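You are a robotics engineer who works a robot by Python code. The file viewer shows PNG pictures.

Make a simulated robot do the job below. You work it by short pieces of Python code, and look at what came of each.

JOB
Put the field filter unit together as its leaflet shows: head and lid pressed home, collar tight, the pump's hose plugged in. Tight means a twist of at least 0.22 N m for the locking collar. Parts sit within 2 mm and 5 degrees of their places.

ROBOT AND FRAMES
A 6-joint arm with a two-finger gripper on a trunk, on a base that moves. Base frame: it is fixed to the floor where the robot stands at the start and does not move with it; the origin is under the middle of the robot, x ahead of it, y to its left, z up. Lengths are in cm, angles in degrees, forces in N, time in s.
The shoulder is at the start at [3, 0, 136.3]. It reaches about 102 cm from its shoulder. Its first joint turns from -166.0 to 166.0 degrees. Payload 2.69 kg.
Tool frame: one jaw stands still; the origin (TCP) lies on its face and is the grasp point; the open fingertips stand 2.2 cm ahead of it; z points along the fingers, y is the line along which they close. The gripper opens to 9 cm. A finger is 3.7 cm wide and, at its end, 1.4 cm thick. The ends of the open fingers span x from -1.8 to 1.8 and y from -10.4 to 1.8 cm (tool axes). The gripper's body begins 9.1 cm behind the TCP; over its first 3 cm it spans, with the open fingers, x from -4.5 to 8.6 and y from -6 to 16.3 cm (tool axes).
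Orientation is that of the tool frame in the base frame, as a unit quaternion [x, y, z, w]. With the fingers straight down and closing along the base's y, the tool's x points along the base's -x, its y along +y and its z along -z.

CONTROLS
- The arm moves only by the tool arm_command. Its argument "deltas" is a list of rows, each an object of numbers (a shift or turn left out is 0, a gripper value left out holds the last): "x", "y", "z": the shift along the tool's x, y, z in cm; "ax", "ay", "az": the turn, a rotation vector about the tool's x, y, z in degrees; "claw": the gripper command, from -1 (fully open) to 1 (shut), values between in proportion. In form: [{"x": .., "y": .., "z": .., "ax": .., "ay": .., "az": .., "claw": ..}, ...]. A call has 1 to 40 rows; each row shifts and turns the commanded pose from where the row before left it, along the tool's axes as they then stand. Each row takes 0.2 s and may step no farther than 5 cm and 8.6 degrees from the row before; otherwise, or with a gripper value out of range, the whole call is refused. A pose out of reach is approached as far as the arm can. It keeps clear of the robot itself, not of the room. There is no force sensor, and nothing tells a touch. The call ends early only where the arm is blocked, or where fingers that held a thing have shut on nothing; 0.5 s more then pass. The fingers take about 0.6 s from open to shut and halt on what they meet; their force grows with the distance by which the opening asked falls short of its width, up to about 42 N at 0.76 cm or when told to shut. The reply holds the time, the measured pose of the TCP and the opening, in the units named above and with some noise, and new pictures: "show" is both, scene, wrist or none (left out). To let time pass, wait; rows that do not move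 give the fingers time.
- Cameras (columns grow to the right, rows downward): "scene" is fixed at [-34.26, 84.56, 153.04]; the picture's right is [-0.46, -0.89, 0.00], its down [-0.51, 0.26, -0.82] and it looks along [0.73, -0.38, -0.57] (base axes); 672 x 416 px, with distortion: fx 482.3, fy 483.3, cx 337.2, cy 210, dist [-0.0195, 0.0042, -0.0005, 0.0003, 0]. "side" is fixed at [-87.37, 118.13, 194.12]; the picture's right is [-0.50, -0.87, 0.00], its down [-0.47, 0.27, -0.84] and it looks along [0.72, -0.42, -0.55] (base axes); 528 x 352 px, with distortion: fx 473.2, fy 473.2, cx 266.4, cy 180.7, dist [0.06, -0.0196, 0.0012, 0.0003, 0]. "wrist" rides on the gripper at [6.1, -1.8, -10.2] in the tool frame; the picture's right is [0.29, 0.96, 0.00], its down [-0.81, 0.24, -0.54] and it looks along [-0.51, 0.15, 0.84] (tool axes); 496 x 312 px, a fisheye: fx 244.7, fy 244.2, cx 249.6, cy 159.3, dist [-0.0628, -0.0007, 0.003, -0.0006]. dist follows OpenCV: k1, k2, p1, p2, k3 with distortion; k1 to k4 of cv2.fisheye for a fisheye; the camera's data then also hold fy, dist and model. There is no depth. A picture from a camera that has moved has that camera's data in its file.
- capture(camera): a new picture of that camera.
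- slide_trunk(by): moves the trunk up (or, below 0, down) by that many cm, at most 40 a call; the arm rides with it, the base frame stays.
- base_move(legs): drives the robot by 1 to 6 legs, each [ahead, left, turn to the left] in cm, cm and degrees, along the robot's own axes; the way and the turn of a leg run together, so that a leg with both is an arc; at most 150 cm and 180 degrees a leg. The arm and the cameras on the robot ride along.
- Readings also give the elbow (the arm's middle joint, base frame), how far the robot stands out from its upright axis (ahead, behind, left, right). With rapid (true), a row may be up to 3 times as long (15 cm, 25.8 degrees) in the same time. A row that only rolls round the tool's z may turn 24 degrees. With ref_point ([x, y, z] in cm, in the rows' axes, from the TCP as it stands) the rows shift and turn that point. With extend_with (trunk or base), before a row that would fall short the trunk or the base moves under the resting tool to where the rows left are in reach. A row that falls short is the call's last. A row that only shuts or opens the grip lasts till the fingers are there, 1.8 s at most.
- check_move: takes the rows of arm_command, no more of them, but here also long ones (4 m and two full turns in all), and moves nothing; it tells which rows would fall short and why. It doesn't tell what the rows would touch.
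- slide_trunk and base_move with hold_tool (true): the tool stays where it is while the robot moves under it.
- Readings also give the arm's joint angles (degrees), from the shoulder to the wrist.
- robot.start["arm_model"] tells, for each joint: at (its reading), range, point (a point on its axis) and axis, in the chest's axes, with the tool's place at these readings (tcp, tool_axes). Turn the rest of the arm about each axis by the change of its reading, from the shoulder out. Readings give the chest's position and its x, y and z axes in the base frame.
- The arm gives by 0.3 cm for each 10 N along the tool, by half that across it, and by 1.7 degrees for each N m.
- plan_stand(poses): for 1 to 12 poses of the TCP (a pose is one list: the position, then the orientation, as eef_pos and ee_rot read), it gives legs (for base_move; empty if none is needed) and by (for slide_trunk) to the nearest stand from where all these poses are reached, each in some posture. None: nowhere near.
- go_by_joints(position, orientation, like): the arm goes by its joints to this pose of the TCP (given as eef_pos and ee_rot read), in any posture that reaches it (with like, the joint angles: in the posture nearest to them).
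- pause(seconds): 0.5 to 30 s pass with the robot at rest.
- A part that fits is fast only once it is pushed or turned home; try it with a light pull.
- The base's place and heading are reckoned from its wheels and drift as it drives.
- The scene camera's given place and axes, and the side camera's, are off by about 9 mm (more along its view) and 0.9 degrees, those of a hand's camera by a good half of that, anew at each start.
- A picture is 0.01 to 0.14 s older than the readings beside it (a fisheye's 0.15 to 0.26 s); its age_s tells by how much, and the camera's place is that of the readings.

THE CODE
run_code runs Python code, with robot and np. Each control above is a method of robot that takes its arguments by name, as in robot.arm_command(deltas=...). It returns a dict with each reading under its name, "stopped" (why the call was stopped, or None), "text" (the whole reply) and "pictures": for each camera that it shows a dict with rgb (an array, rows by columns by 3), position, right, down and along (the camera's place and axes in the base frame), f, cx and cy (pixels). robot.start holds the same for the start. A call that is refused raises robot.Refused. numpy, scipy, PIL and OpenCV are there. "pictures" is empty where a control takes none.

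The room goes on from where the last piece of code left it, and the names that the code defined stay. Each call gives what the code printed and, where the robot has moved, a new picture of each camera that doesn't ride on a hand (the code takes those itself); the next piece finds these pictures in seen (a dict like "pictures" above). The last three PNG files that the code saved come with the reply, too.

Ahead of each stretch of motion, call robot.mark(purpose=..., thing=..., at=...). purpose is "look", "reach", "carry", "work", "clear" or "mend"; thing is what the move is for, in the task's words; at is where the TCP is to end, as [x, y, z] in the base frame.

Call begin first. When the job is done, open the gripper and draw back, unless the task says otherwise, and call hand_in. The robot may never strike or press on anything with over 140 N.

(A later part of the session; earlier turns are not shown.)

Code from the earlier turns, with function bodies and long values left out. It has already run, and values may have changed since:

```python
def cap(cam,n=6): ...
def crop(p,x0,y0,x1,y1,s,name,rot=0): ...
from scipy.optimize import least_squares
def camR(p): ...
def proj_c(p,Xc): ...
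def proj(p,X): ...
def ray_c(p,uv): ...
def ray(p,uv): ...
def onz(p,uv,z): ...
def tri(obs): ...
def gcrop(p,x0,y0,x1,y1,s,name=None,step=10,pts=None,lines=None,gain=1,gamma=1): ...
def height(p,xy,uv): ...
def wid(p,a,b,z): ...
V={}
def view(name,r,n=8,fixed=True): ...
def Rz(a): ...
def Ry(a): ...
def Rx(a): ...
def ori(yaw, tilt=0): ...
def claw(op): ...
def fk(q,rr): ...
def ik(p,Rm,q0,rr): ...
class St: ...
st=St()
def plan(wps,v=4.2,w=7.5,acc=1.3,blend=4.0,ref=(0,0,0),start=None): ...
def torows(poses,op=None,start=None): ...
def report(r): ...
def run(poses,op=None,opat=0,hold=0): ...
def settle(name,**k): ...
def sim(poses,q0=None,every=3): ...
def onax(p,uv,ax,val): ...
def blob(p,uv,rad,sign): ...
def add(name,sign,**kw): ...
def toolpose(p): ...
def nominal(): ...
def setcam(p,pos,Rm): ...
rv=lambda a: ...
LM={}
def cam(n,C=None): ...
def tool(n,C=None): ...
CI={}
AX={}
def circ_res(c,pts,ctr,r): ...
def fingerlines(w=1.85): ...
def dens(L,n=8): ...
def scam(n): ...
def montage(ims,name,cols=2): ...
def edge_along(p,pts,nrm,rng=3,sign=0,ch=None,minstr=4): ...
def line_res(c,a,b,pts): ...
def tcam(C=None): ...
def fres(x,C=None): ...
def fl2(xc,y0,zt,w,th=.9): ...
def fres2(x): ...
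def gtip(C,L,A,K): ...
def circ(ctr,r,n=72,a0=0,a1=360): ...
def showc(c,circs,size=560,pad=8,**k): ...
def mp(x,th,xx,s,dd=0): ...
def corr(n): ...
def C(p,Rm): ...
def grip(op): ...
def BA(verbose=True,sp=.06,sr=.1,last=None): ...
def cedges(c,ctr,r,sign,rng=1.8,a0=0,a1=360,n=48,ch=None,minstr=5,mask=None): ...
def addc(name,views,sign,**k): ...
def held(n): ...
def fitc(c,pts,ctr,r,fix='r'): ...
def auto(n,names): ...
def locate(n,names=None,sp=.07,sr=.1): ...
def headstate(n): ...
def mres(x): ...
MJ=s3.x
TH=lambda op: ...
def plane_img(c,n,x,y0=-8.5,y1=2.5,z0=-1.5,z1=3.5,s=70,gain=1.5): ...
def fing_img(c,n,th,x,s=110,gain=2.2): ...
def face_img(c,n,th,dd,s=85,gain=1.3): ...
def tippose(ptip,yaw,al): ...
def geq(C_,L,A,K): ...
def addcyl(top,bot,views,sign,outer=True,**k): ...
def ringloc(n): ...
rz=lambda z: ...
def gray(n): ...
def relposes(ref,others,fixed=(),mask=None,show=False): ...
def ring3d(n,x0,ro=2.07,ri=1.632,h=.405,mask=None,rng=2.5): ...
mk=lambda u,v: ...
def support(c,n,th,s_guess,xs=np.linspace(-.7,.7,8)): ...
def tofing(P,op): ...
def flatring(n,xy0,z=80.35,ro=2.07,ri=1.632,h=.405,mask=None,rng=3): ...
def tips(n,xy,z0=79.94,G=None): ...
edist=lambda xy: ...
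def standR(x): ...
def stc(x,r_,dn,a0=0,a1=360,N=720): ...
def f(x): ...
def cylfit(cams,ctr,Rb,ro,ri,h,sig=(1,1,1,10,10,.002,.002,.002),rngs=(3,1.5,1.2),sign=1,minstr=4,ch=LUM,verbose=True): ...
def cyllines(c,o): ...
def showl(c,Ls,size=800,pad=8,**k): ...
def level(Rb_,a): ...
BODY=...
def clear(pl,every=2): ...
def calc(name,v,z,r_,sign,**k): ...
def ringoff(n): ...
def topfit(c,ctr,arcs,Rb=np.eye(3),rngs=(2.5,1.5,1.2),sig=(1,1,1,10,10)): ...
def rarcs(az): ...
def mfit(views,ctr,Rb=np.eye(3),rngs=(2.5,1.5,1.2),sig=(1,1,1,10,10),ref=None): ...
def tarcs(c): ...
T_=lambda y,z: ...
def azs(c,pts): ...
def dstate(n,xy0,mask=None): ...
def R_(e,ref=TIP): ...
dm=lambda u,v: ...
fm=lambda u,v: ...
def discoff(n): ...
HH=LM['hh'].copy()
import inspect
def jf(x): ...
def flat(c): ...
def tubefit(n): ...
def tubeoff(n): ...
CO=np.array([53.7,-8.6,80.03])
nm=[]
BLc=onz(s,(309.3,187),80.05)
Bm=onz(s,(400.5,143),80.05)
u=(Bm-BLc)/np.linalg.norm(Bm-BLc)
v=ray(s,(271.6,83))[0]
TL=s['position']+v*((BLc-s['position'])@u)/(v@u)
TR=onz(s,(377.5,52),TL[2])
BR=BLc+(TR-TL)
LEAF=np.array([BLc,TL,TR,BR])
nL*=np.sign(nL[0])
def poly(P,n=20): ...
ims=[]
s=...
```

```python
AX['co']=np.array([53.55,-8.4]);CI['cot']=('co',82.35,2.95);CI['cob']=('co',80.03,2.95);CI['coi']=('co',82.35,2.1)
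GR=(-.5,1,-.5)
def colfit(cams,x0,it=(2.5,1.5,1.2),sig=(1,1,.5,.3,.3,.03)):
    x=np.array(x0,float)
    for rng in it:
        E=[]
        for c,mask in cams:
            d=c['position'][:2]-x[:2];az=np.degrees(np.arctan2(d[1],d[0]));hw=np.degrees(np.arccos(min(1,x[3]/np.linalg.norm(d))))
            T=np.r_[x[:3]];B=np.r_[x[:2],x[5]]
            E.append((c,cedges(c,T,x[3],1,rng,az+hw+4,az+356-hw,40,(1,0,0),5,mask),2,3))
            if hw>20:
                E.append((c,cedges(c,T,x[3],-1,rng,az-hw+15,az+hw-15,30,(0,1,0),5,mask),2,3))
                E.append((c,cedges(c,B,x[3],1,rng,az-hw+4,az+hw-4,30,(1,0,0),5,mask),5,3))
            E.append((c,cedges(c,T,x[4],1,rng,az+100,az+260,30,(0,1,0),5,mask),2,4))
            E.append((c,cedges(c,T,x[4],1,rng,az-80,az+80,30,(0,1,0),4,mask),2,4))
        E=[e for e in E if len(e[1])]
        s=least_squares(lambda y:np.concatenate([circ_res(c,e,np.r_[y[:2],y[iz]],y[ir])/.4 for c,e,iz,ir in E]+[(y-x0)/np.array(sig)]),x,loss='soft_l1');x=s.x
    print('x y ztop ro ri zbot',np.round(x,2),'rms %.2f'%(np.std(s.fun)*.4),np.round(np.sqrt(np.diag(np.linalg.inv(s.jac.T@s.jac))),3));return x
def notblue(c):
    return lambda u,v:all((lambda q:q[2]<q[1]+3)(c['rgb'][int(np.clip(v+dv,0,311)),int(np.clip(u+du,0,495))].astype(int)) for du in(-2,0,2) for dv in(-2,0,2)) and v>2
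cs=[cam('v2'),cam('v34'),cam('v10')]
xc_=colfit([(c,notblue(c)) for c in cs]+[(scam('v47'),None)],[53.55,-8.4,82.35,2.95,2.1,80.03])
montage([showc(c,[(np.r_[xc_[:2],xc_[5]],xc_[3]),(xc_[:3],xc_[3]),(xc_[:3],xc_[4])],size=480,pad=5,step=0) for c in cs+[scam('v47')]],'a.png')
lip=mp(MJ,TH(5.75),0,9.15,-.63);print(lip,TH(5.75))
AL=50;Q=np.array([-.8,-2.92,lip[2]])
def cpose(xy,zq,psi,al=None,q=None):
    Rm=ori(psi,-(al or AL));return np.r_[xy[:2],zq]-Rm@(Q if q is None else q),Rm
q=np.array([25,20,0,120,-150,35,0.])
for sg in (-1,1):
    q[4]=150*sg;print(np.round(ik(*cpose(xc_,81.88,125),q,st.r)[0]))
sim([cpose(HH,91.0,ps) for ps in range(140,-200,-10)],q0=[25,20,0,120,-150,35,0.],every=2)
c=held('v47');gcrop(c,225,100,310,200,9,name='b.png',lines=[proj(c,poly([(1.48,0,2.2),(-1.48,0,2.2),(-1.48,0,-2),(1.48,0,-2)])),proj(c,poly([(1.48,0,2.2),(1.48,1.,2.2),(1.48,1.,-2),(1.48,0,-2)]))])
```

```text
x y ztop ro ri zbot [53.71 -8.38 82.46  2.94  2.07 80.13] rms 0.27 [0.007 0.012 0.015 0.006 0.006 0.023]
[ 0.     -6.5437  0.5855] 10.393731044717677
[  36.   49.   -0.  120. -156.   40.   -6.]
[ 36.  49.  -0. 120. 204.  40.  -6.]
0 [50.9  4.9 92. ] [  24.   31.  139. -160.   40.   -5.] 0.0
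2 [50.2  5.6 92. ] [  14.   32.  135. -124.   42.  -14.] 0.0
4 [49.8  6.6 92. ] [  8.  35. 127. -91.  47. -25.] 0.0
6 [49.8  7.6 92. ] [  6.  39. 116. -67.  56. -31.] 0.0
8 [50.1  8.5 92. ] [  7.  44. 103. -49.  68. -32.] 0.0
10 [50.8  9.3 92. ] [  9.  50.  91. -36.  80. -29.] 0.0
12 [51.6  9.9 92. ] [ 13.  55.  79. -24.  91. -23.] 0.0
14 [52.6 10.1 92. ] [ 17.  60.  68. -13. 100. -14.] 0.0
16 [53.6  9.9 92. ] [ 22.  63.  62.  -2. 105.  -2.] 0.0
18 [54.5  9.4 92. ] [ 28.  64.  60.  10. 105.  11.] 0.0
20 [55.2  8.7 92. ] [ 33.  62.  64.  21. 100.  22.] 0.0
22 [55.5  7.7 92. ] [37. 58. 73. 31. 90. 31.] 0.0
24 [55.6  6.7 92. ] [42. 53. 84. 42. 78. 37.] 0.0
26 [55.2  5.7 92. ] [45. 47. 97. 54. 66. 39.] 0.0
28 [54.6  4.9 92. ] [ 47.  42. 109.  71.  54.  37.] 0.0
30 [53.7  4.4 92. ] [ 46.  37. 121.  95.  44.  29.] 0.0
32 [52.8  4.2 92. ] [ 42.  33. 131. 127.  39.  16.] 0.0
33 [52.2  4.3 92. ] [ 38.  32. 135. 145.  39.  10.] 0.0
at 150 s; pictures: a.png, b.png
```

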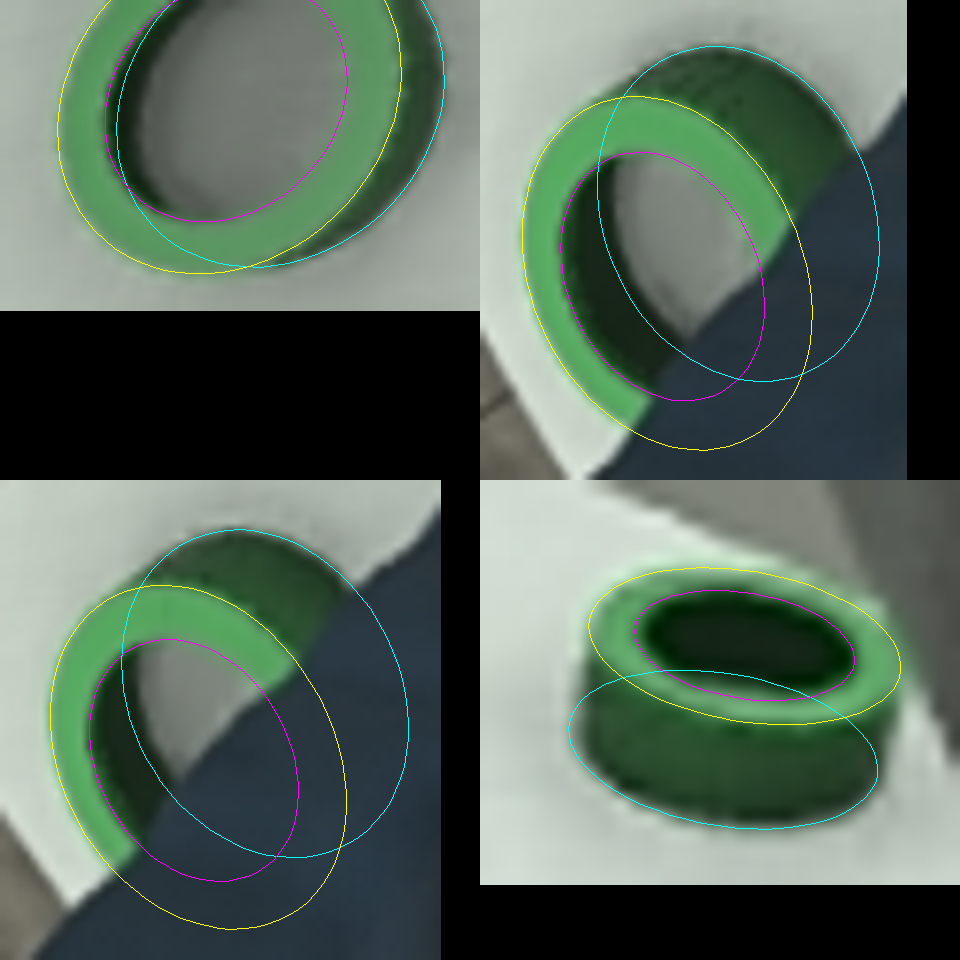

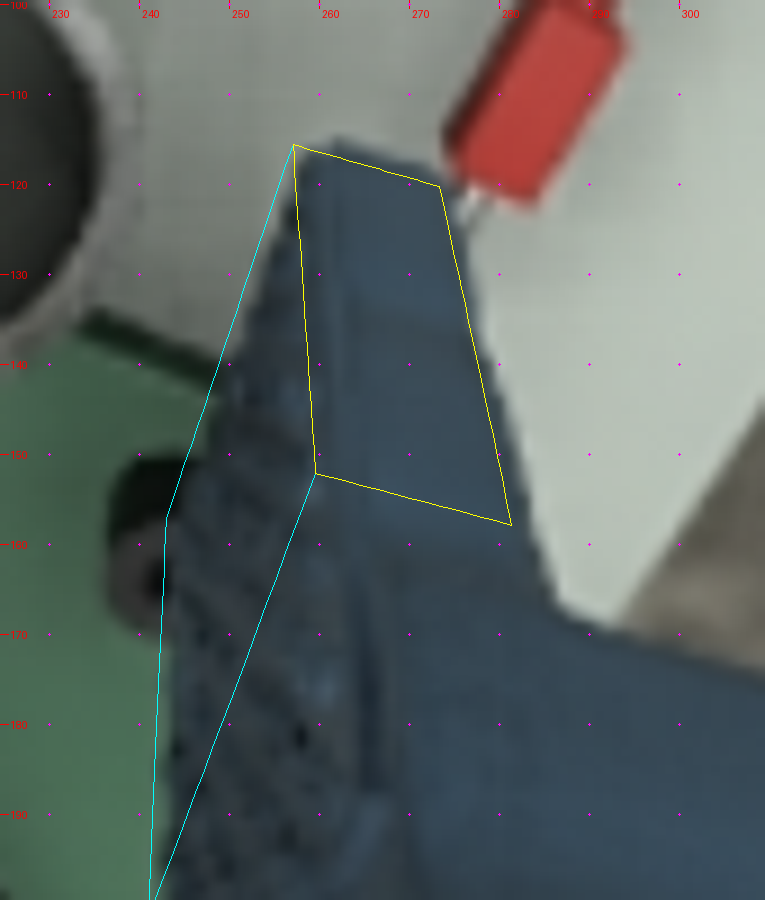

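```python
def box(x,y,z,d=1.0):
    g=[np.linspace(a,b,max(2,int(abs(b-a)/d)+2)) for a,b in (x,y,z)];P=np.stack(np.meshgrid(*g,indexing='ij'),-1).reshape(-1,3)
    m=np.zeros(len(P),bool)
    for j,(a,b) in enumerate((x,y,z)): m|=np.isclose(P[:,j],a)|np.isclose(P[:,j],b)
    return P[m]
rs_=np.random.default_rng(0).normal(size=(400,3));rs_/=np.linalg.norm(rs_,axis=1)[:,None]
def gpts(op):
    th=TH(op);mf=np.array([mp(MJ,th,x,s_,d) for x in(-1.8,0,1.8) for s_ in np.linspace(-1.5,10.05,14) for d in ((-1.6,0.0) if s_<8.5 else (-1.5,.27))])
    return {'fix':np.r_[box((-1.6,1.6),(0,1.3),(-2,2.2),.6),box((-1.8,1.8),(0,3.2),(-9,-2))],'mov':mf,'body':np.r_[box((-4.5,4.5),(-7,4.5),(-17,-9.1)),box((4,8.6),(-4.5,.8),(-14,-9.1))],'side':box((-4.5,4.5),(8,16.5),(-17,-9.1)),'wrist':rs_*7.5+[0,0,-23.8]}
OBS={'flask':(HH[0],HH[1],3.5,80,88.85),'tube':(HH[0],HH[1],2.06,88,101.7),'boss':(HH[0],HH[1],2.44,88,91),'port':(49.93,13.41,.95,80,85),'cup':(70,3,5,80,87.5),'bat':(52.5,39.5,5,80,90),'table':(60,40,200,70,80.05)}
def dcyl(P,o):
    dr=np.hypot(P[:,0]-o[0],P[:,1]-o[1])-o[2];dz=np.maximum(P[:,2]-o[4],o[3]-P[:,2])
    return np.where((dr<0)&(dz<0),np.maximum(dr,dz),np.hypot(np.maximum(dr,0),np.maximum(dz,0)))
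def clr(pl,op,every=1,q0=None,skip=(),n=3):
    G=gpts(op);q=np.array(q0 if q0 is not None else st.r['joint angles'],float)
    for i,(p_,Rm) in enumerate(pl):
        q,e=ik(p_,Rm,q,st.r)
        if i%every==0 or i==len(pl)-1:
            L=sorted((round(float(dcyl(p_+G[g]@Rm.T,OBS[o]).min()),1),g,o) for g in G for o in OBS if (g,o) not in skip and o not in skip)
            print(i,np.round(p_,1),np.round(q[[0,1,3,4,5,6]]),'' if e<.01 else 'IK %.2f'%e,L[:n])
print(np.round(gpts(5.4)['mov'][[26,27]],2))
CO=np.array([53.71,-8.38,80.05]);PS=126
pc,Rc=cpose(CO,80.05+1.88,PS)
st.dp=np.array([.1,0,-.12]);st.dR=rv([0,.2,0])
hov=pc+Rc[:,1]*.6+[0,0,3.6]
pl=plan([(st.p+st.R[:,1]*.55+[0,0,.15],st.R)],v=1,acc=1)
pl+=plan([(st.p+st.R[:,1]*.6+[0,0,6.5],st.R),C([49.5,-5.5,102],ori(108,-25)),C(hov+[0,0,7],ori(120,-46)),C(hov,Rc)],blend=2.5,start=pl[-1])
clr(pl[:6],5.4);clr(pl,7.3)
print(robot.check_move(deltas=torows(pl))['text'])
```

```text
[[-1.8  -7.2   1.41]
 [-1.8  -5.45  1.67]]
0 [ 50.4   6.1 100.3] [  28.   25.  106.   -0.   49. -143.]  [(0.4, 'fix', 'tube'), (0.8, 'mov', 'tube'), (7.1, 'fix', 'boss')]
1 [ 50.4   6.1 101.1] [  28.   24.  106.   -0.   50. -143.]  [(0.4, 'fix', 'tube'), (0.8, 'mov', 'tube'), (7.9, 'fix', 'boss')]
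2 [ 50.4   6.1 103.1] [  28.   23.  105.   -0.   53. -143.]  [(0.4, 'fix', 'tube'), (0.9, 'mov', 'tube'), (9.9, 'fix', 'boss')]
3 [ 50.4   5.6 105.7] [  29.   21.  103.   -1.   55. -143.]  [(1.9, 'fix', 'tube'), (2.4, 'mov', 'tube'), (12.5, 'fix', 'boss')]
4 [ 50.2   2.9 105.3] [  30.   20.  105.   -6.   50. -139.]  [(1.7, 'mov', 'tube'), (2.6, 'fix', 'tube'), (12.1, 'body', 'tube')]
5 [ 49.9  -0.4 104. ] [  31.   21.  107.  -14.   42. -132.]  [(2.6, 'mov', 'tube'), (5.1, 'fix', 'tube'), (10.0, 'body', 'tube')]
0 [ 50.4   6.1 100.3] [  28.   25.  106.   -0.   49. -143.]  [(0.4, 'fix', 'tube'), (2.1, 'mov', 'tube'), (7.1, 'fix', 'boss')]
1 [ 50.4   6.1 101.1] [  28.   24.  106.   -0.   50. -143.]  [(0.4, 'fix', 'tube'), (2.4, 'mov', 'tube'), (7.9, 'fix', 'boss')]
2 [ 50.4   6.1 103.1] [  28.   23.  105.   -0.   53. -143.]  [(0.4, 'fix', 'tube'), (2.8, 'mov', 'tube'), (9.9, 'fix', 'boss')]
3 [ 50.4   5.6 105.7] [  29.   21.  103.   -1.   55. -143.]  [(1.9, 'fix', 'tube'), (3.8, 'mov', 'tube'), (12.5, 'fix', 'boss')]
4 [ 50.2   2.9 105.3] [  30.   20.  105.   -6.   50. -139.]  [(2.6, 'fix', 'tube'), (2.7, 'mov', 'tube'), (12.1, 'body', 'tube')]
5 [ 49.9  -0.4 104. ] [  31.   21.  107.  -14.   42. -132.]  [(3.0, 'mov', 'tube'), (5.1, 'fix', 'tube'), (10.0, 'body', 'tube')]
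6 [ 49.7  -3.7 102.6] [  32.   22.  110.  -24.   34. -122.]  [(5.3, 'mov', 'tube'), (7.6, 'fix', 'tube'), (7.7, 'body', 'tube')]
7 [ 49.8  -6.2 100.7] [  33.   24.  113.  -40.   27. -109.]  [(5.1, 'body', 'tube'), (6.1, 'mov', 'tube'), (8.8, 'fix', 'tube')]
8 [50.2 -7.7 98.1] [ 33.  26. 116. -68.  19. -84.]  [(2.4, 'body', 'tube'), (5.3, 'mov', 'tube'), (8.6, 'fix', 'tube')]
9 [50.7 -9.3 95.5] [  34.   30.  119. -108.   19.  -48.]  [(1.1, 'body', 'tube'), (4.9, 'mov', 'tube'), (6.6, 'wrist', 'tube')]
10 [ 51.  -10.4  92.4] [  35.   35.  121. -136.   26.  -23.]  [(1.4, 'body', 'tube'), (4.2, 'wrist', 'tube'), (5.5, 'body', 'boss')]
11 [ 51.  -10.5  89.2] [  36.   40.  122. -149.   31.  -13.]  [(2.1, 'body', 'tube'), (2.9, 'wrist', 'tube'), (3.2, 'body', 'boss')]
12 [ 51.  -10.5  87.2] [  37.   43.  122. -155.   35.   -9.]  [(2.4, 'body', 'boss'), (2.4, 'body', 'flask'), (2.5, 'body', 'tube')]
13 [ 51.  -10.5  86.4] [  37.   44.  122. -157.   37.   -7.]  [(2.0, 'body', 'flask'), (2.3, 'body', 'boss'), (2.6, 'body', 'tube')]
every row is in reach
at 150 s; pictures: scene, side
```

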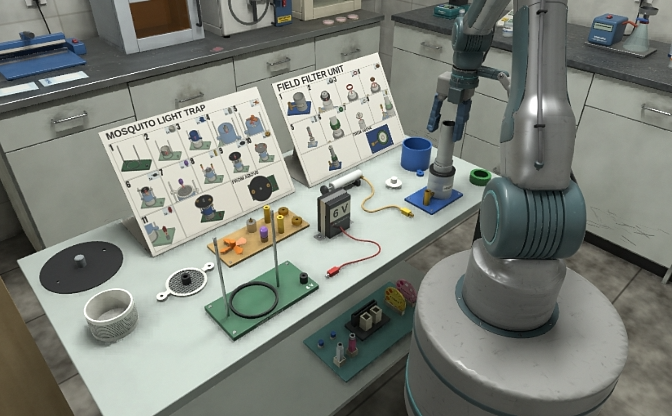

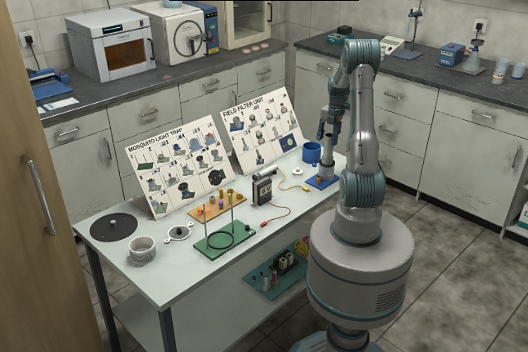

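```python
yo=Rc[:,1]
pl0=plan([(st.p+st.R[:,1]*.55+[0,0,.15],st.R)],v=1,acc=1)
pl=pl0+plan([(st.p+st.R[:,1]*.6+[0,0,7],st.R),C([47,-6.5,103],ori(105,-25)),C(hov+yo*3.2+[0,0,7],ori(120,-46)),C(hov,Rc)],blend=2.5,v=3.8,w=6,start=pl0[-1])
clr(pl,5.4,n=2)
ck=robot.check_move(deltas=torows(pl))['text'];print(ck)
```

```text
0 [ 50.4   6.1 100.3] [  28.   25.  106.   -0.   49. -143.]  [(0.4, 'fix', 'tube'), (0.8, 'mov', 'tube')]
1 [ 50.4   6.1 101. ] [  28.   24.  106.   -0.   50. -143.]  [(0.4, 'fix', 'tube'), (0.8, 'mov', 'tube')]
2 [ 50.4   6.1 103. ] [  28.   23.  105.   -0.   53. -143.]  [(0.4, 'fix', 'tube'), (0.9, 'mov', 'tube')]
3 [ 50.3   5.9 105.9] [  29.   21.  103.   -0.   56. -143.]  [(2.0, 'fix', 'tube'), (2.6, 'mov', 'tube')]
4 [ 49.9   4.1 106.5] [  29.   20.  104.   -3.   54. -141.]  [(2.9, 'mov', 'tube'), (3.0, 'fix', 'tube')]
5 [ 49.2   1.4 105.6] [  31.   19.  106.   -8.   48. -137.]  [(1.9, 'mov', 'tube'), (4.3, 'fix', 'tube')]
6 [ 48.5  -1.2 104.7] [  32.   19.  109.  -14.   42. -131.]  [(3.2, 'mov', 'tube'), (6.6, 'fix', 'tube')]
7 [ 47.8  -3.9 103.8] [  33.   20.  111.  -22.   37. -124.]  [(5.5, 'mov', 'tube'), (9.0, 'body', 'tube')]
8 [ 47.3  -6.3 102.6] [  35.   21.  113.  -32.   31. -115.]  [(7.3, 'mov', 'tube'), (7.5, 'body', 'tube')]
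9 [ 47.4  -7.8 100.7] [  35.   22.  116.  -45.   24. -104.]  [(5.6, 'body', 'tube'), (7.5, 'mov', 'tube')]
10 [47.7 -9.1 98.7] [ 36.  25. 118. -68.  19. -85.]  [(4.2, 'body', 'tube'), (7.1, 'mov', 'tube')]
11 [ 48.  -10.4  96.6] [  37.   28.  120. -101.   17.  -56.]  [(3.8, 'body', 'tube'), (6.8, 'mov', 'tube')]
12 [ 48.3 -11.7  94.4] [  38.   31.  122. -130.   21.  -31.]  [(3.9, 'body', 'tube'), (7.5, 'mov', 'tube')]
13 [ 49.  -11.9  91.8] [  38.   35.  122. -145.   27.  -17.]  [(4.0, 'body', 'tube'), (5.5, 'wrist', 'tube')]
14 [ 50.1 -11.2  88.9] [  38.   40.  122. -153.   32.  -11.]  [(3.3, 'body', 'tube'), (3.9, 'body', 'boss')]
15 [ 50.8 -10.7  87.1] [  37.   43.  122. -156.   35.   -8.]  [(2.5, 'body', 'flask'), (2.7, 'body', 'boss')]
16 [ 51.  -10.5  86.4] [  37.   44.  122. -157.   37.   -7.]  [(2.0, 'body', 'flask'), (2.3, 'body', 'boss')]
every row is in reach
at 150 s; pictures: scene, side
```

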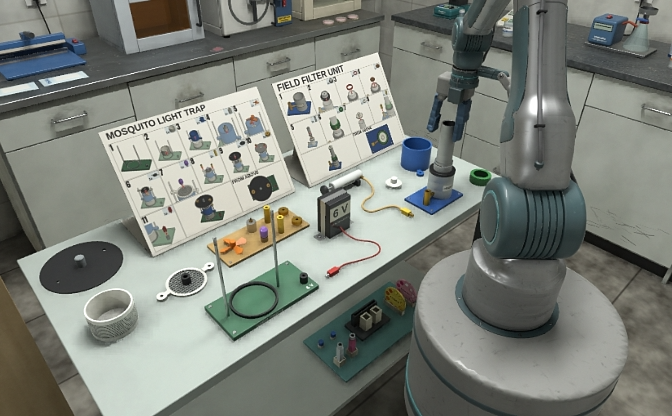

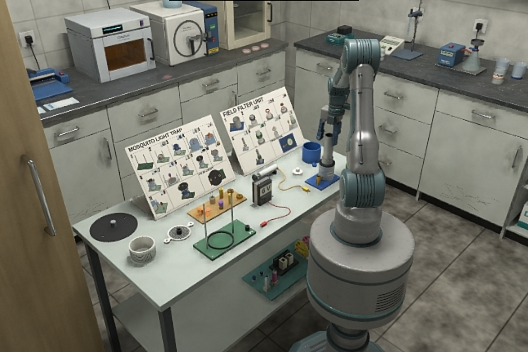

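```python
run(pl0)
robot.mark(purpose='reach',thing='locking collar',at=[round(float(x),1) for x in pc])
pl=plan([(st.p+[0,0,7.2],st.R),C([47,-6.5,104],ori(105,-25)),C(hov+yo*3.2+[0,0,7],ori(120,-46)),C(hov,Rc)],blend=2.5,v=3.8,w=6)
run(pl,op=7.3,opat=7)
p=settle('v55');c=cam('v55')
gcrop(c,0,0,496,312,2.4,name='a.png',step=50,lines=[proj(c,circ(CO,2.94)),proj(c,circ(CO+[0,0,2.38],2.94)),proj(c,circ(CO+[0,0,2.38],2.08))],pts=proj(c,np.array([LM[k] for k in ['bLN','bLF','bRN','bRF','ear']])))
gcrop(scam('v55'),400,90,520,220,7,name='b.png',step=0)
```

```text
t 151.0 pos [50.27, 6.22, 100.43] err [-0.16  0.11  0.14] rot err [ 0.18 -0.26  0.16] open 5.41 q [28.6, 23.8, 0.0, 107.3, 0.1, 48.5, -143.7]  
t 154.7 pos [51.04, -10.43, 86.65] err [0.04 0.07 0.25] rot err [ 0.16 -0.25 -0.14] open 7.29 q [37.0, 43.0, 0.0, 122.8, -157.5, 36.7, -6.7]  
v55 pos [51.06, -10.43, 86.61] err [0.06 0.07 0.21] rot [ 0.19 -0.34 -0.15] open 7.29
at 155 s; pictures: scene, side, a.png, b.png
```

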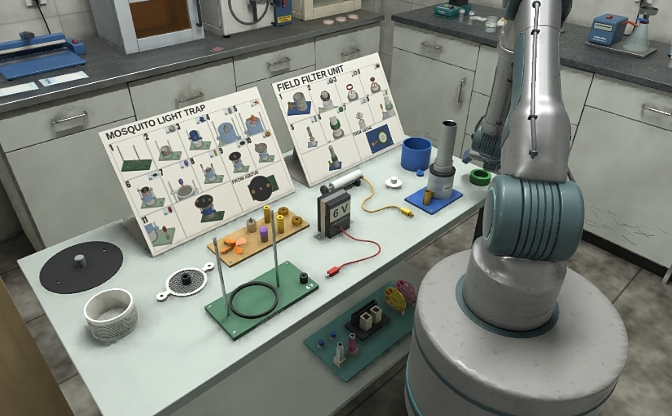

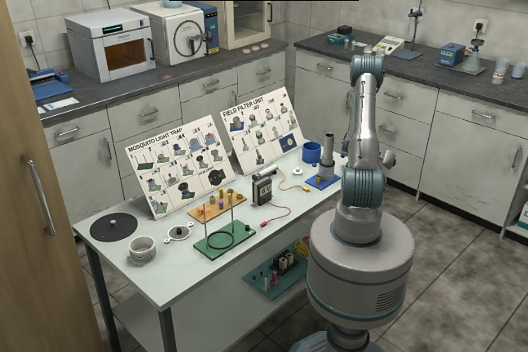

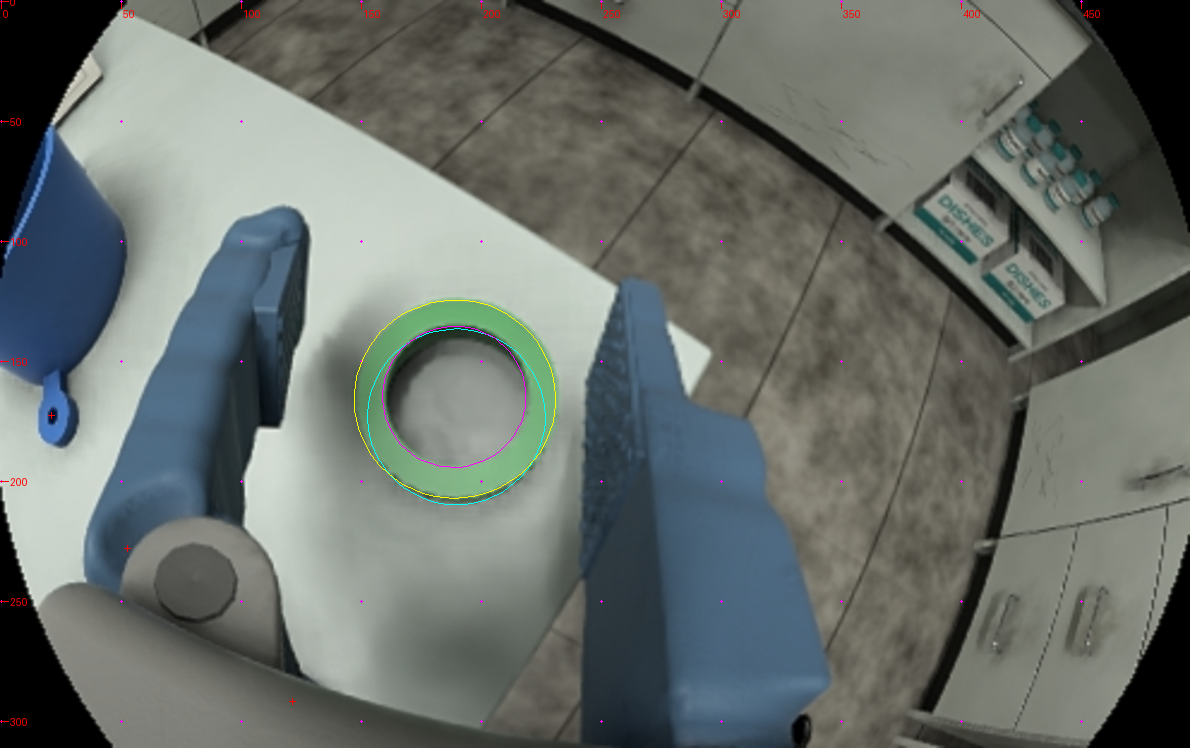

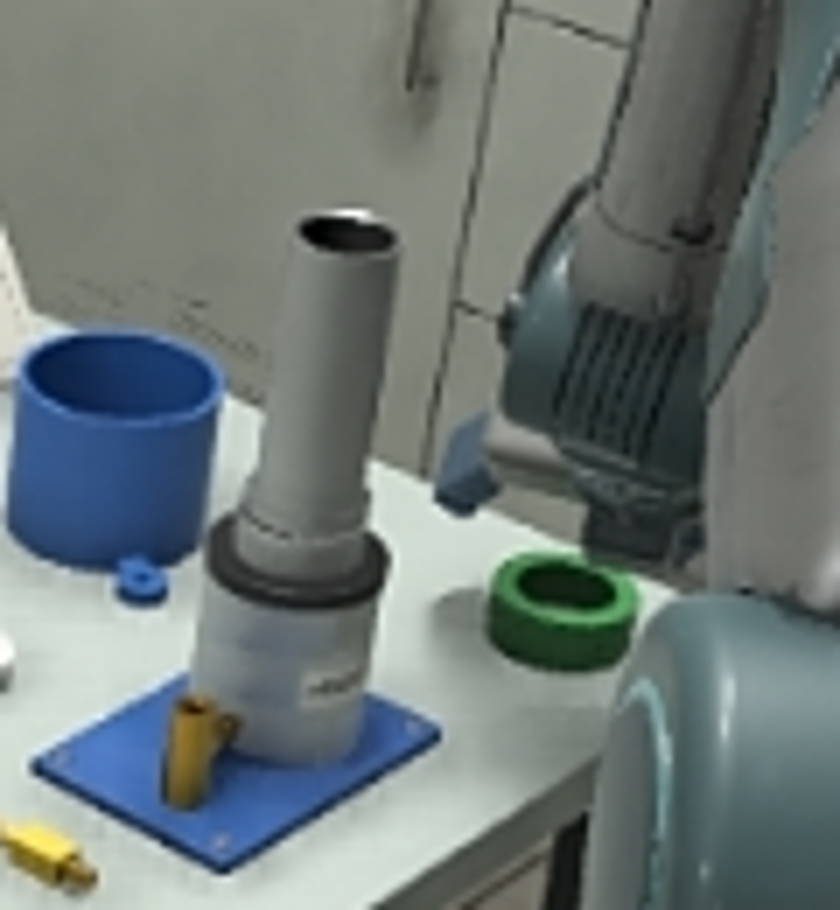

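```python
cs=[cam('v2'),cam('v34'),cam('v10')]
xc2=colfit([(cam('v55'),None)]+[(c,notblue(c)) for c in cs],[53.71,-8.38,82.43,2.94,2.08,80.05])
xc3=colfit([(cam('v55'),None)],[53.71,-8.38,82.43,2.94,2.08,80.05],sig=(1,1,.01,.3,.3,.01))
c=cam('v55')
montage([showc(c,[(xc3[:3],xc3[3]),(xc3[:3],xc3[4]),(np.r_[xc3[:2],80.05],2.5)],size=700,pad=6),gcrop(c,140,118,240,218,7,step=0)],'a.png')
corr('v55')
```

```text
x y ztop ro ri zbot [53.69 -8.45 82.39  2.96  2.09 80.09] rms 0.33 [0.004 0.006 0.012 0.004 0.004 0.021]
x y ztop ro ri zbot [53.66 -8.46 82.43  2.95  2.09 80.05] rms 0.26 [0.005 0.004 0.01  0.004 0.004 0.01 ]
cmd-true [-0.07 -0.02 -0.19] [-0.17  0.29  0.14]
at 155 s; pictures: a.png
```

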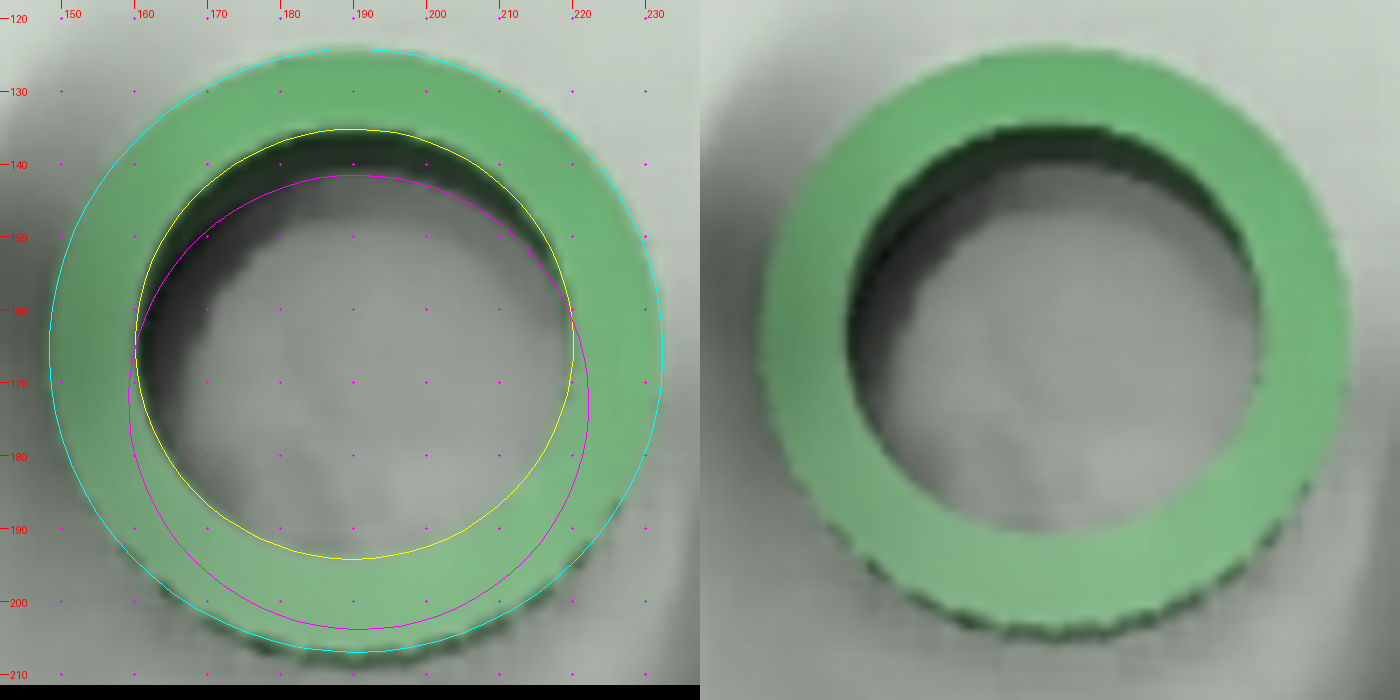

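```python
CO=np.array([53.67,-8.46,80.05])
pc,Rc=cpose(CO,80.05+1.9,PS);pc=pc+yo*.08
pl=plan([C(pc+yo*.35+[0,0,.9],Rc),C(pc,Rc)],v=2,acc=.7,blend=.5)
clr(pl,7.3,n=4)
run(pl)
p=settle('v56')
grip(4.8)
p=settle('v57')
ims=[]
for n in ['v56','v57']:
    c=cam(n);ims.append(gcrop(c,90,70,290,240,3.5,step=20,lines=[proj(c,circ(CO+[0,0,2.35],2.95)),proj(c,circ(CO+[0,0,2.35],2.09))]))
montage(ims,'a.png')
```

```text
0 [ 51.  -10.5  86.1] [  37.   44.  122. -157.   37.   -7.]  [(1.8, 'body', 'flask'), (2.3, 'body', 'boss'), (2.7, 'body', 'tube'), (3.2, 'wrist', 'tube')]
1 [ 51.  -10.5  85.2] [  37.   46.  122. -158.   38.   -7.]  [(1.5, 'body', 'flask'), (2.3, 'body', 'boss'), (2.5, 'fix', 'table'), (2.7, 'body', 'tube')]
2 [ 50.9 -10.5  83.9] [  37.   47.  121. -158.   39.   -6.]  [(1.2, 'fix', 'table'), (1.3, 'body', 'flask'), (1.6, 'mov', 'table'), (2.3, 'body', 'boss')]
3 [ 51.1 -10.4  83. ] [  37.   49.  121. -158.   40.   -6.]  [(0.4, 'fix', 'table'), (0.7, 'mov', 'table'), (1.1, 'body', 'flask'), (2.1, 'body', 'boss')]
4 [ 51.2 -10.3  82.8] [  36.   49.  120. -158.   40.   -6.]  [(0.1, 'fix', 'table'), (0.4, 'mov', 'table'), (1.0, 'body', 'flask'), (2.0, 'body', 'boss')]
t 156.5 pos [51.31, -10.36, 82.73] err [ 0.1  -0.06 -0.02] rot err [ 0.09 -0.05  0.27] open 7.29 q [36.7, 48.5, 0.0, 121.2, -159.1, 40.5, -5.0]  
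v56 pos [51.3, -10.36, 82.76] err [ 0.09 -0.06  0.01] rot [-0.1  -0.13  0.2 ] open 7.29
t 157.8 pos [51.37, -10.31, 82.89] err [ 0.16 -0.01  0.14] rot err [ 0.05 -0.03  0.37] open 5.76 q [36.6, 48.3, 0.0, 121.2, -159.0, 40.2, -5.2]  
v57 pos [51.36, -10.31, 82.89] err [ 0.15 -0.01  0.14] rot [0.07 0.02 0.15] open 5.76
at 158 s; pictures: scene, side, a.png
```

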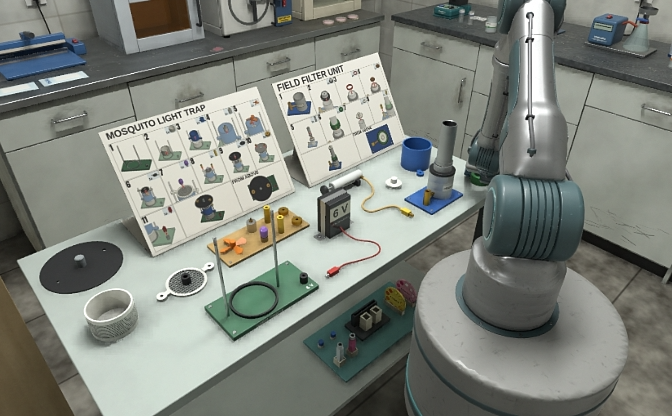

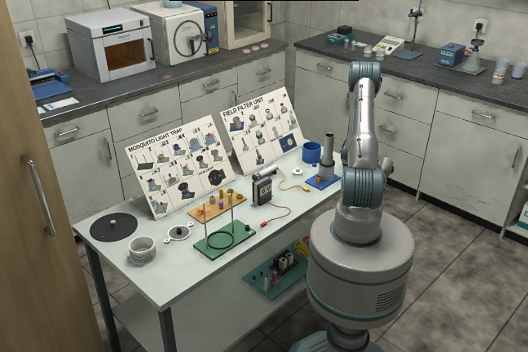

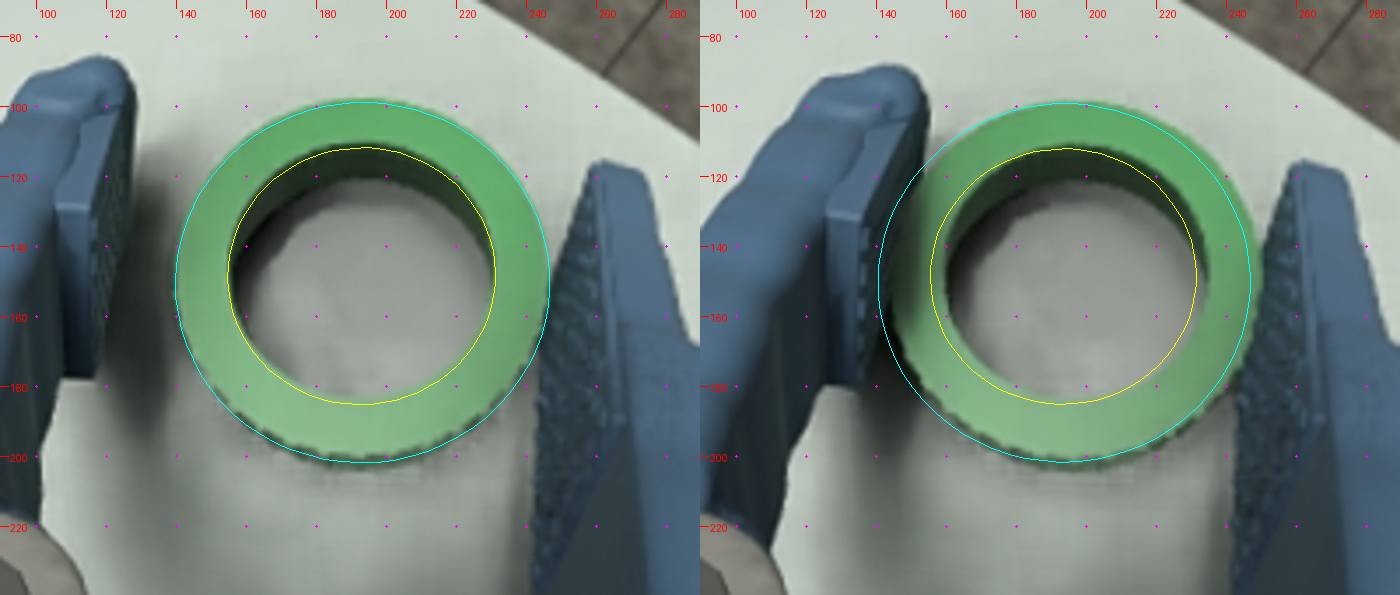

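```python
TT=np.r_[HH[:2],HH[2]+.36+11.1]
PS2=132
ph,Rh=cpose(HH,TT[2]+1.9+1.0,PS2)
pl=plan([(st.p+[0,0,1.5],st.R),(st.p+yo*2.2+[0,0,6],st.R),(st.p+yo*2.2+[0,0,20],Rz(2)@st.R),(st.p+[0,4,25],Rz(3)@st.R),C(ph+[0,-2,1.8],Rh),C(ph,Rh)],blend=2)
clr(pl,5.76,n=2)
for p_,Rm in pl:
    b=p_+Rm@Q-[0,0,1.9];print(np.round(dcyl(circ(b,2.95,36),OBS['tube']).min(),1),end=' ')
print(robot.check_move(deltas=torows(pl))['text'])
```

```text
0 [ 51.2 -10.3  83.5] [  36.   48.  121. -158.   39.   -6.]  [(0.8, 'fix', 'table'), (1.0, 'body', 'flask')]
1 [ 50.7 -10.6  85.4] [  37.   45.  122. -158.   38.   -7.]  [(1.8, 'body', 'flask'), (2.6, 'body', 'boss')]
2 [ 49.7 -11.4  88.3] [  39.   41.  123. -159.   35.   -8.]  [(4.1, 'body', 'flask'), (4.2, 'body', 'boss')]
3 [ 49.4 -11.6  92.3] [  39.   35.  124. -158.   31.  -10.]  [(4.7, 'body', 'tube'), (6.2, 'body', 'boss')]
4 [ 49.4 -11.6  96.3] [  40.   30.  125. -155.   26.  -14.]  [(4.8, 'body', 'tube'), (7.2, 'mov', 'tube')]
5 [ 49.4 -11.6 100.3] [  40.   25.  124. -151.   21.  -20.]  [(5.5, 'body', 'tube'), (8.0, 'mov', 'tube')]
6 [ 49.8 -10.4 103.8] [  39.   20.  124. -141.   17.  -29.]  [(6.3, 'body', 'tube'), (8.5, 'mov', 'tube')]
7 [ 50.8  -7.6 106.5] [  35.   16.  125. -126.   16.  -42.]  [(7.4, 'body', 'tube'), (7.9, 'mov', 'tube')]
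8 [ 51.   -4.2 107.6] [  31.   13.  127. -118.   17.  -48.]  [(6.4, 'mov', 'tube'), (8.3, 'body', 'tube')]
9 [ 50.7  -0.2 107.4] [  27.   11.  131. -117.   20.  -46.]  [(3.9, 'mov', 'tube'), (6.6, 'fix', 'tube')]
10 [ 50.5   2.9 106.9] [  23.   10.  134. -117.   22.  -45.]  [(2.7, 'mov', 'tube'), (3.9, 'fix', 'tube')]
11 [ 50.5   4.6 105.9] [  20.   10.  135. -118.   24.  -41.]  [(1.8, 'mov', 'tube'), (2.1, 'fix', 'tube')]
12 [ 50.5   5.1 105.4] [  20.   11.  136. -119.   25.  -40.]  [(1.4, 'fix', 'tube'), (1.4, 'mov', 'tube')]
13.0 12.3 12.0 12.0 11.9 11.9 10.7 8.1 5.3 2.8 2.3 1.3 1.1 every row is in reach
at 158 s; pictures: scene, side
```

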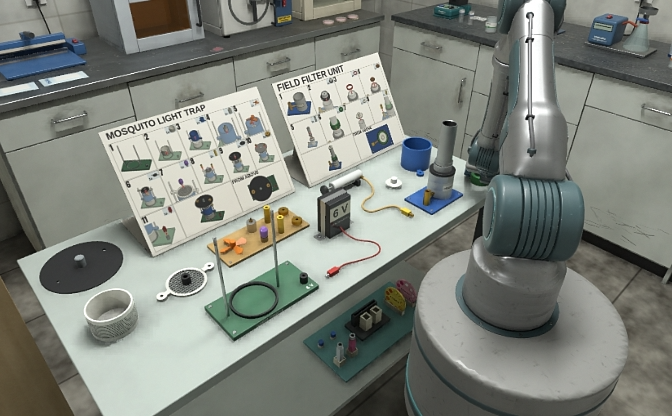

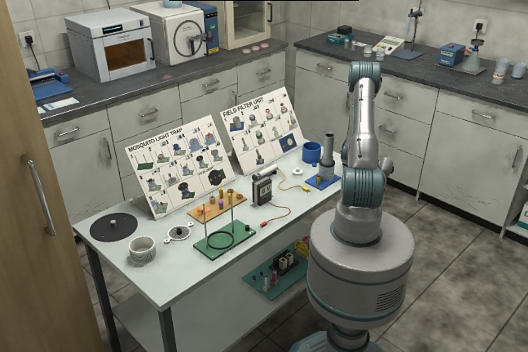

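```python
PS2=136
ph,Rh=cpose(HH,TT[2]+1.9+1.0,PS2)
robot.mark(purpose='carry',thing='locking collar',at=[round(float(x),1) for x in cpose(HH,91.3,PS2)[0]])
st.dp=np.array([0,0,-.15]);st.dR=rv([0,.15,0])
pl=plan([(st.p+[0,0,1.5],st.R),(st.p+yo*2.2+[0,0,6],st.R),(st.p+yo*2.2+[0,0,20],Rz(2)@st.R),(st.p+[0,4,25],Rz(3)@st.R),C(ph+[0,-2,2.0],Rh),C(ph,Rh)],blend=2,v=3.8,acc=1.0)
run(pl)
p=settle('v58');c=cam('v58')
gcrop(c,0,0,496,312,2.4,name='a.png',step=50,lines=[proj(c,circ(TT,2.05)),proj(c,circ(TT,1.72)),proj(c,circ(HH+[0,0,-1.4],3.46))],pts=proj(c,np.array([LM[k] for k in ['bLN','bLF','bRN','bRF','ear']])))
gcrop(c,130,85,265,235,6.5,name='b.png',step=10)
```

```text
t 161.7 pos [50.48, 5.04, 105.65] err [-0.22  0.04  0.24] rot err [ 0.22 -0.33  0.34] open 5.76 q [22.1, 9.1, 0.0, 137.2, -129.7, 21.7, -33.4]  
v58 pos [50.49, 5.03, 105.64] err [-0.21  0.03  0.23] rot [ 0.27 -0.38  0.3 ] open 5.76
at 162 s; pictures: scene, side, a.png, b.png
```

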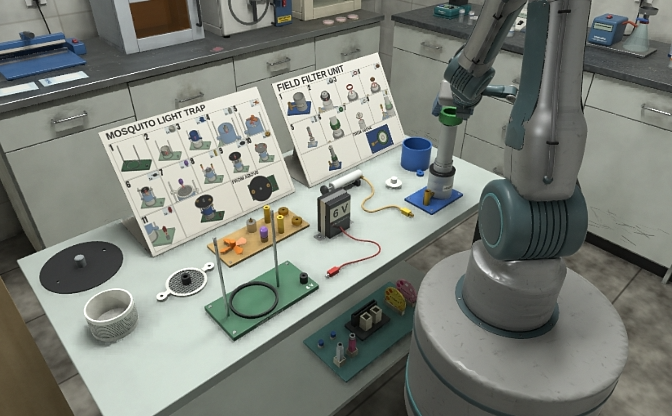

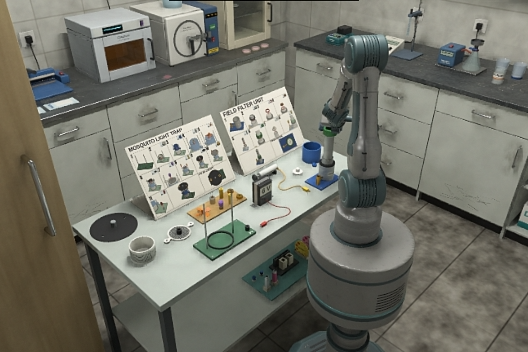

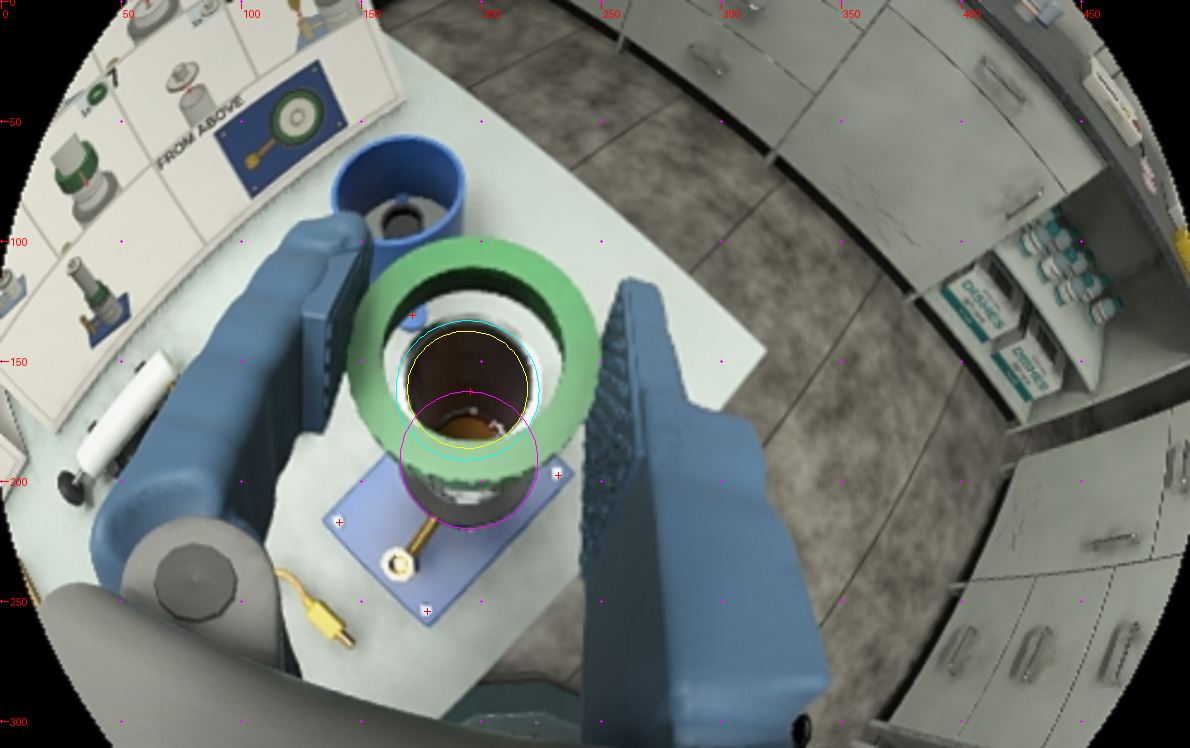

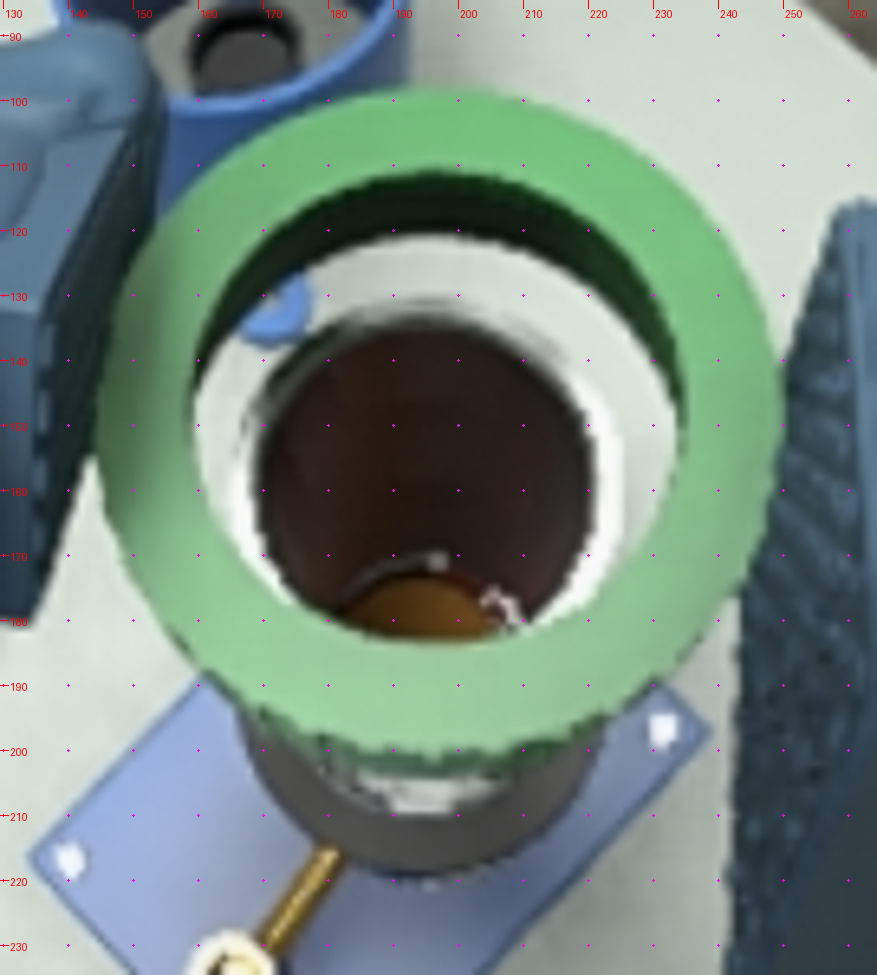

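```python
def colhand(n,z=None,tilt=False,ri=2.095,ro=2.95,show=None):
    """collar top centre in tool frame (axis taken as CA)"""
    c0=held(n);Fr=level(np.eye(3),CA);c=setcam(c0,Fr@c0['position'],Fr@camR(c0))
    x=np.r_[Fr@CT,0,0]
    def fr(x):Rr=rv([x[3],x[4],0]);return setcam(c,Rr.T@(c['position']-x[:3]),Rr.T@camR(c))
    for rng in (3,1.5):
        cc=fr(x);eo=cedges(cc,np.zeros(3),ro,-1,rng,0,360,120,GR,3);ei=cedges(cc,np.zeros(3),ri,1,rng,0,360,120,GR,3)
        s=least_squares(lambda y:np.r_[circ_res(fr(y),eo,np.zeros(3),ro+y[5])/.4,circ_res(fr(y),ei,np.zeros(3),ri-y[5])/.4,y[3:5]/(5 if tilt else .001)],np.r_[x,0],loss='soft_l1');x=s.x[:5]
    print(n,'collar top in tool',np.round(Fr.T@x[:3],3),'along axis',round((Fr.T@x[:3]-CT)@CA,3),'tilt',np.round(x[3:],1),'bias %.3f rms %.2f'%(s.x[5],np.std(s.fun)*.4));return Fr.T@x[:3]
t,Rm=tool('v57');CA=Rm.T@[0,0,1.];CT=Q+CA*.45;print(CA,CT)
for n in ['v57','v58']:
    a=colhand(n);colhand(n,tilt=True)
print('v57 world',t+Rm@colhand('v57'))
CT=colhand('v58')
t,Rm=locate('v58',['bLN','bLF','bRN']);c=cam('v58')
T2=TT.copy()
for rng in (3,1.5):
    e=cedges(c,T2,1.74,1,rng,n=90,mask=lambda u,v:v<177 and v>148 or (u>195 and v<148));T2,r2,sd=fitc(c,e,T2,1.74,fix='z')
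print('tube top',T2-HH,r2,sd)
print('collar-tube',t+Rm@CT-T2,'axis',np.degrees(Rm@CA)[:2]);corr('v58')
montage([showc(c,[(T2,r2),(T2,2.05),(t+Rm@CT,2.95),(t+Rm@CT,2.095)],size=800,pts=e),showc(scam('v58'),[(T2,2.05),(t+Rm@CT,2.95),(t+Rm@(CT-2.35*CA),2.95)],size=600,step=0)],'a.png')
```

```text
[ 0.7652  0.0052 -0.6438] [-0.4557 -2.9176  0.2958]
v57 collar top in tool [-0.365 -2.869  0.306] along axis 0.063 tilt [-0. -0.] bias 0.005 rms 0.26
v57 collar top in tool [-0.366 -2.868  0.306] along axis 0.062 tilt [-0. -0.] bias 0.005 rms 0.26
v58 collar top in tool [-0.365 -2.87   0.313] along axis 0.058 tilt [-0.  0.] bias 0.005 rms 0.36
v58 collar top in tool [-0.383 -2.87   0.332] along axis 0.033 tilt [-0.2  0.7] bias 0.005 rms 0.35
v57 collar top in tool [-0.365 -2.869  0.306] along axis 0.063 tilt [-0. -0.] bias 0.005 rms 0.26
v57 world [53.5943 -8.6451 82.4026]
v58 collar top in tool [-0.365 -2.87   0.313] along axis 0.058 tilt [-0.  0.] bias 0.005 rms 0.36
v58 loc [-0.07 -0.03 -0.04 -0.03  0.05 -0.06] res [('bLN', [0.0, -0.2]), ('bLF', [0.1, -0.1]), ('bRN', [0.0, 0.4])]
tube top [ 0.0476 -0.1377 11.46  ] 1.8131617043906127 0.22633109370100987
collar-tube [-0.2786  0.0426  3.4481] axis [-0.4145 -0.3787]
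cmd-true [ 0.24  0.02 -0.18] [-0.21  0.3  -0.27]
at 162 s; pictures: a.png
```

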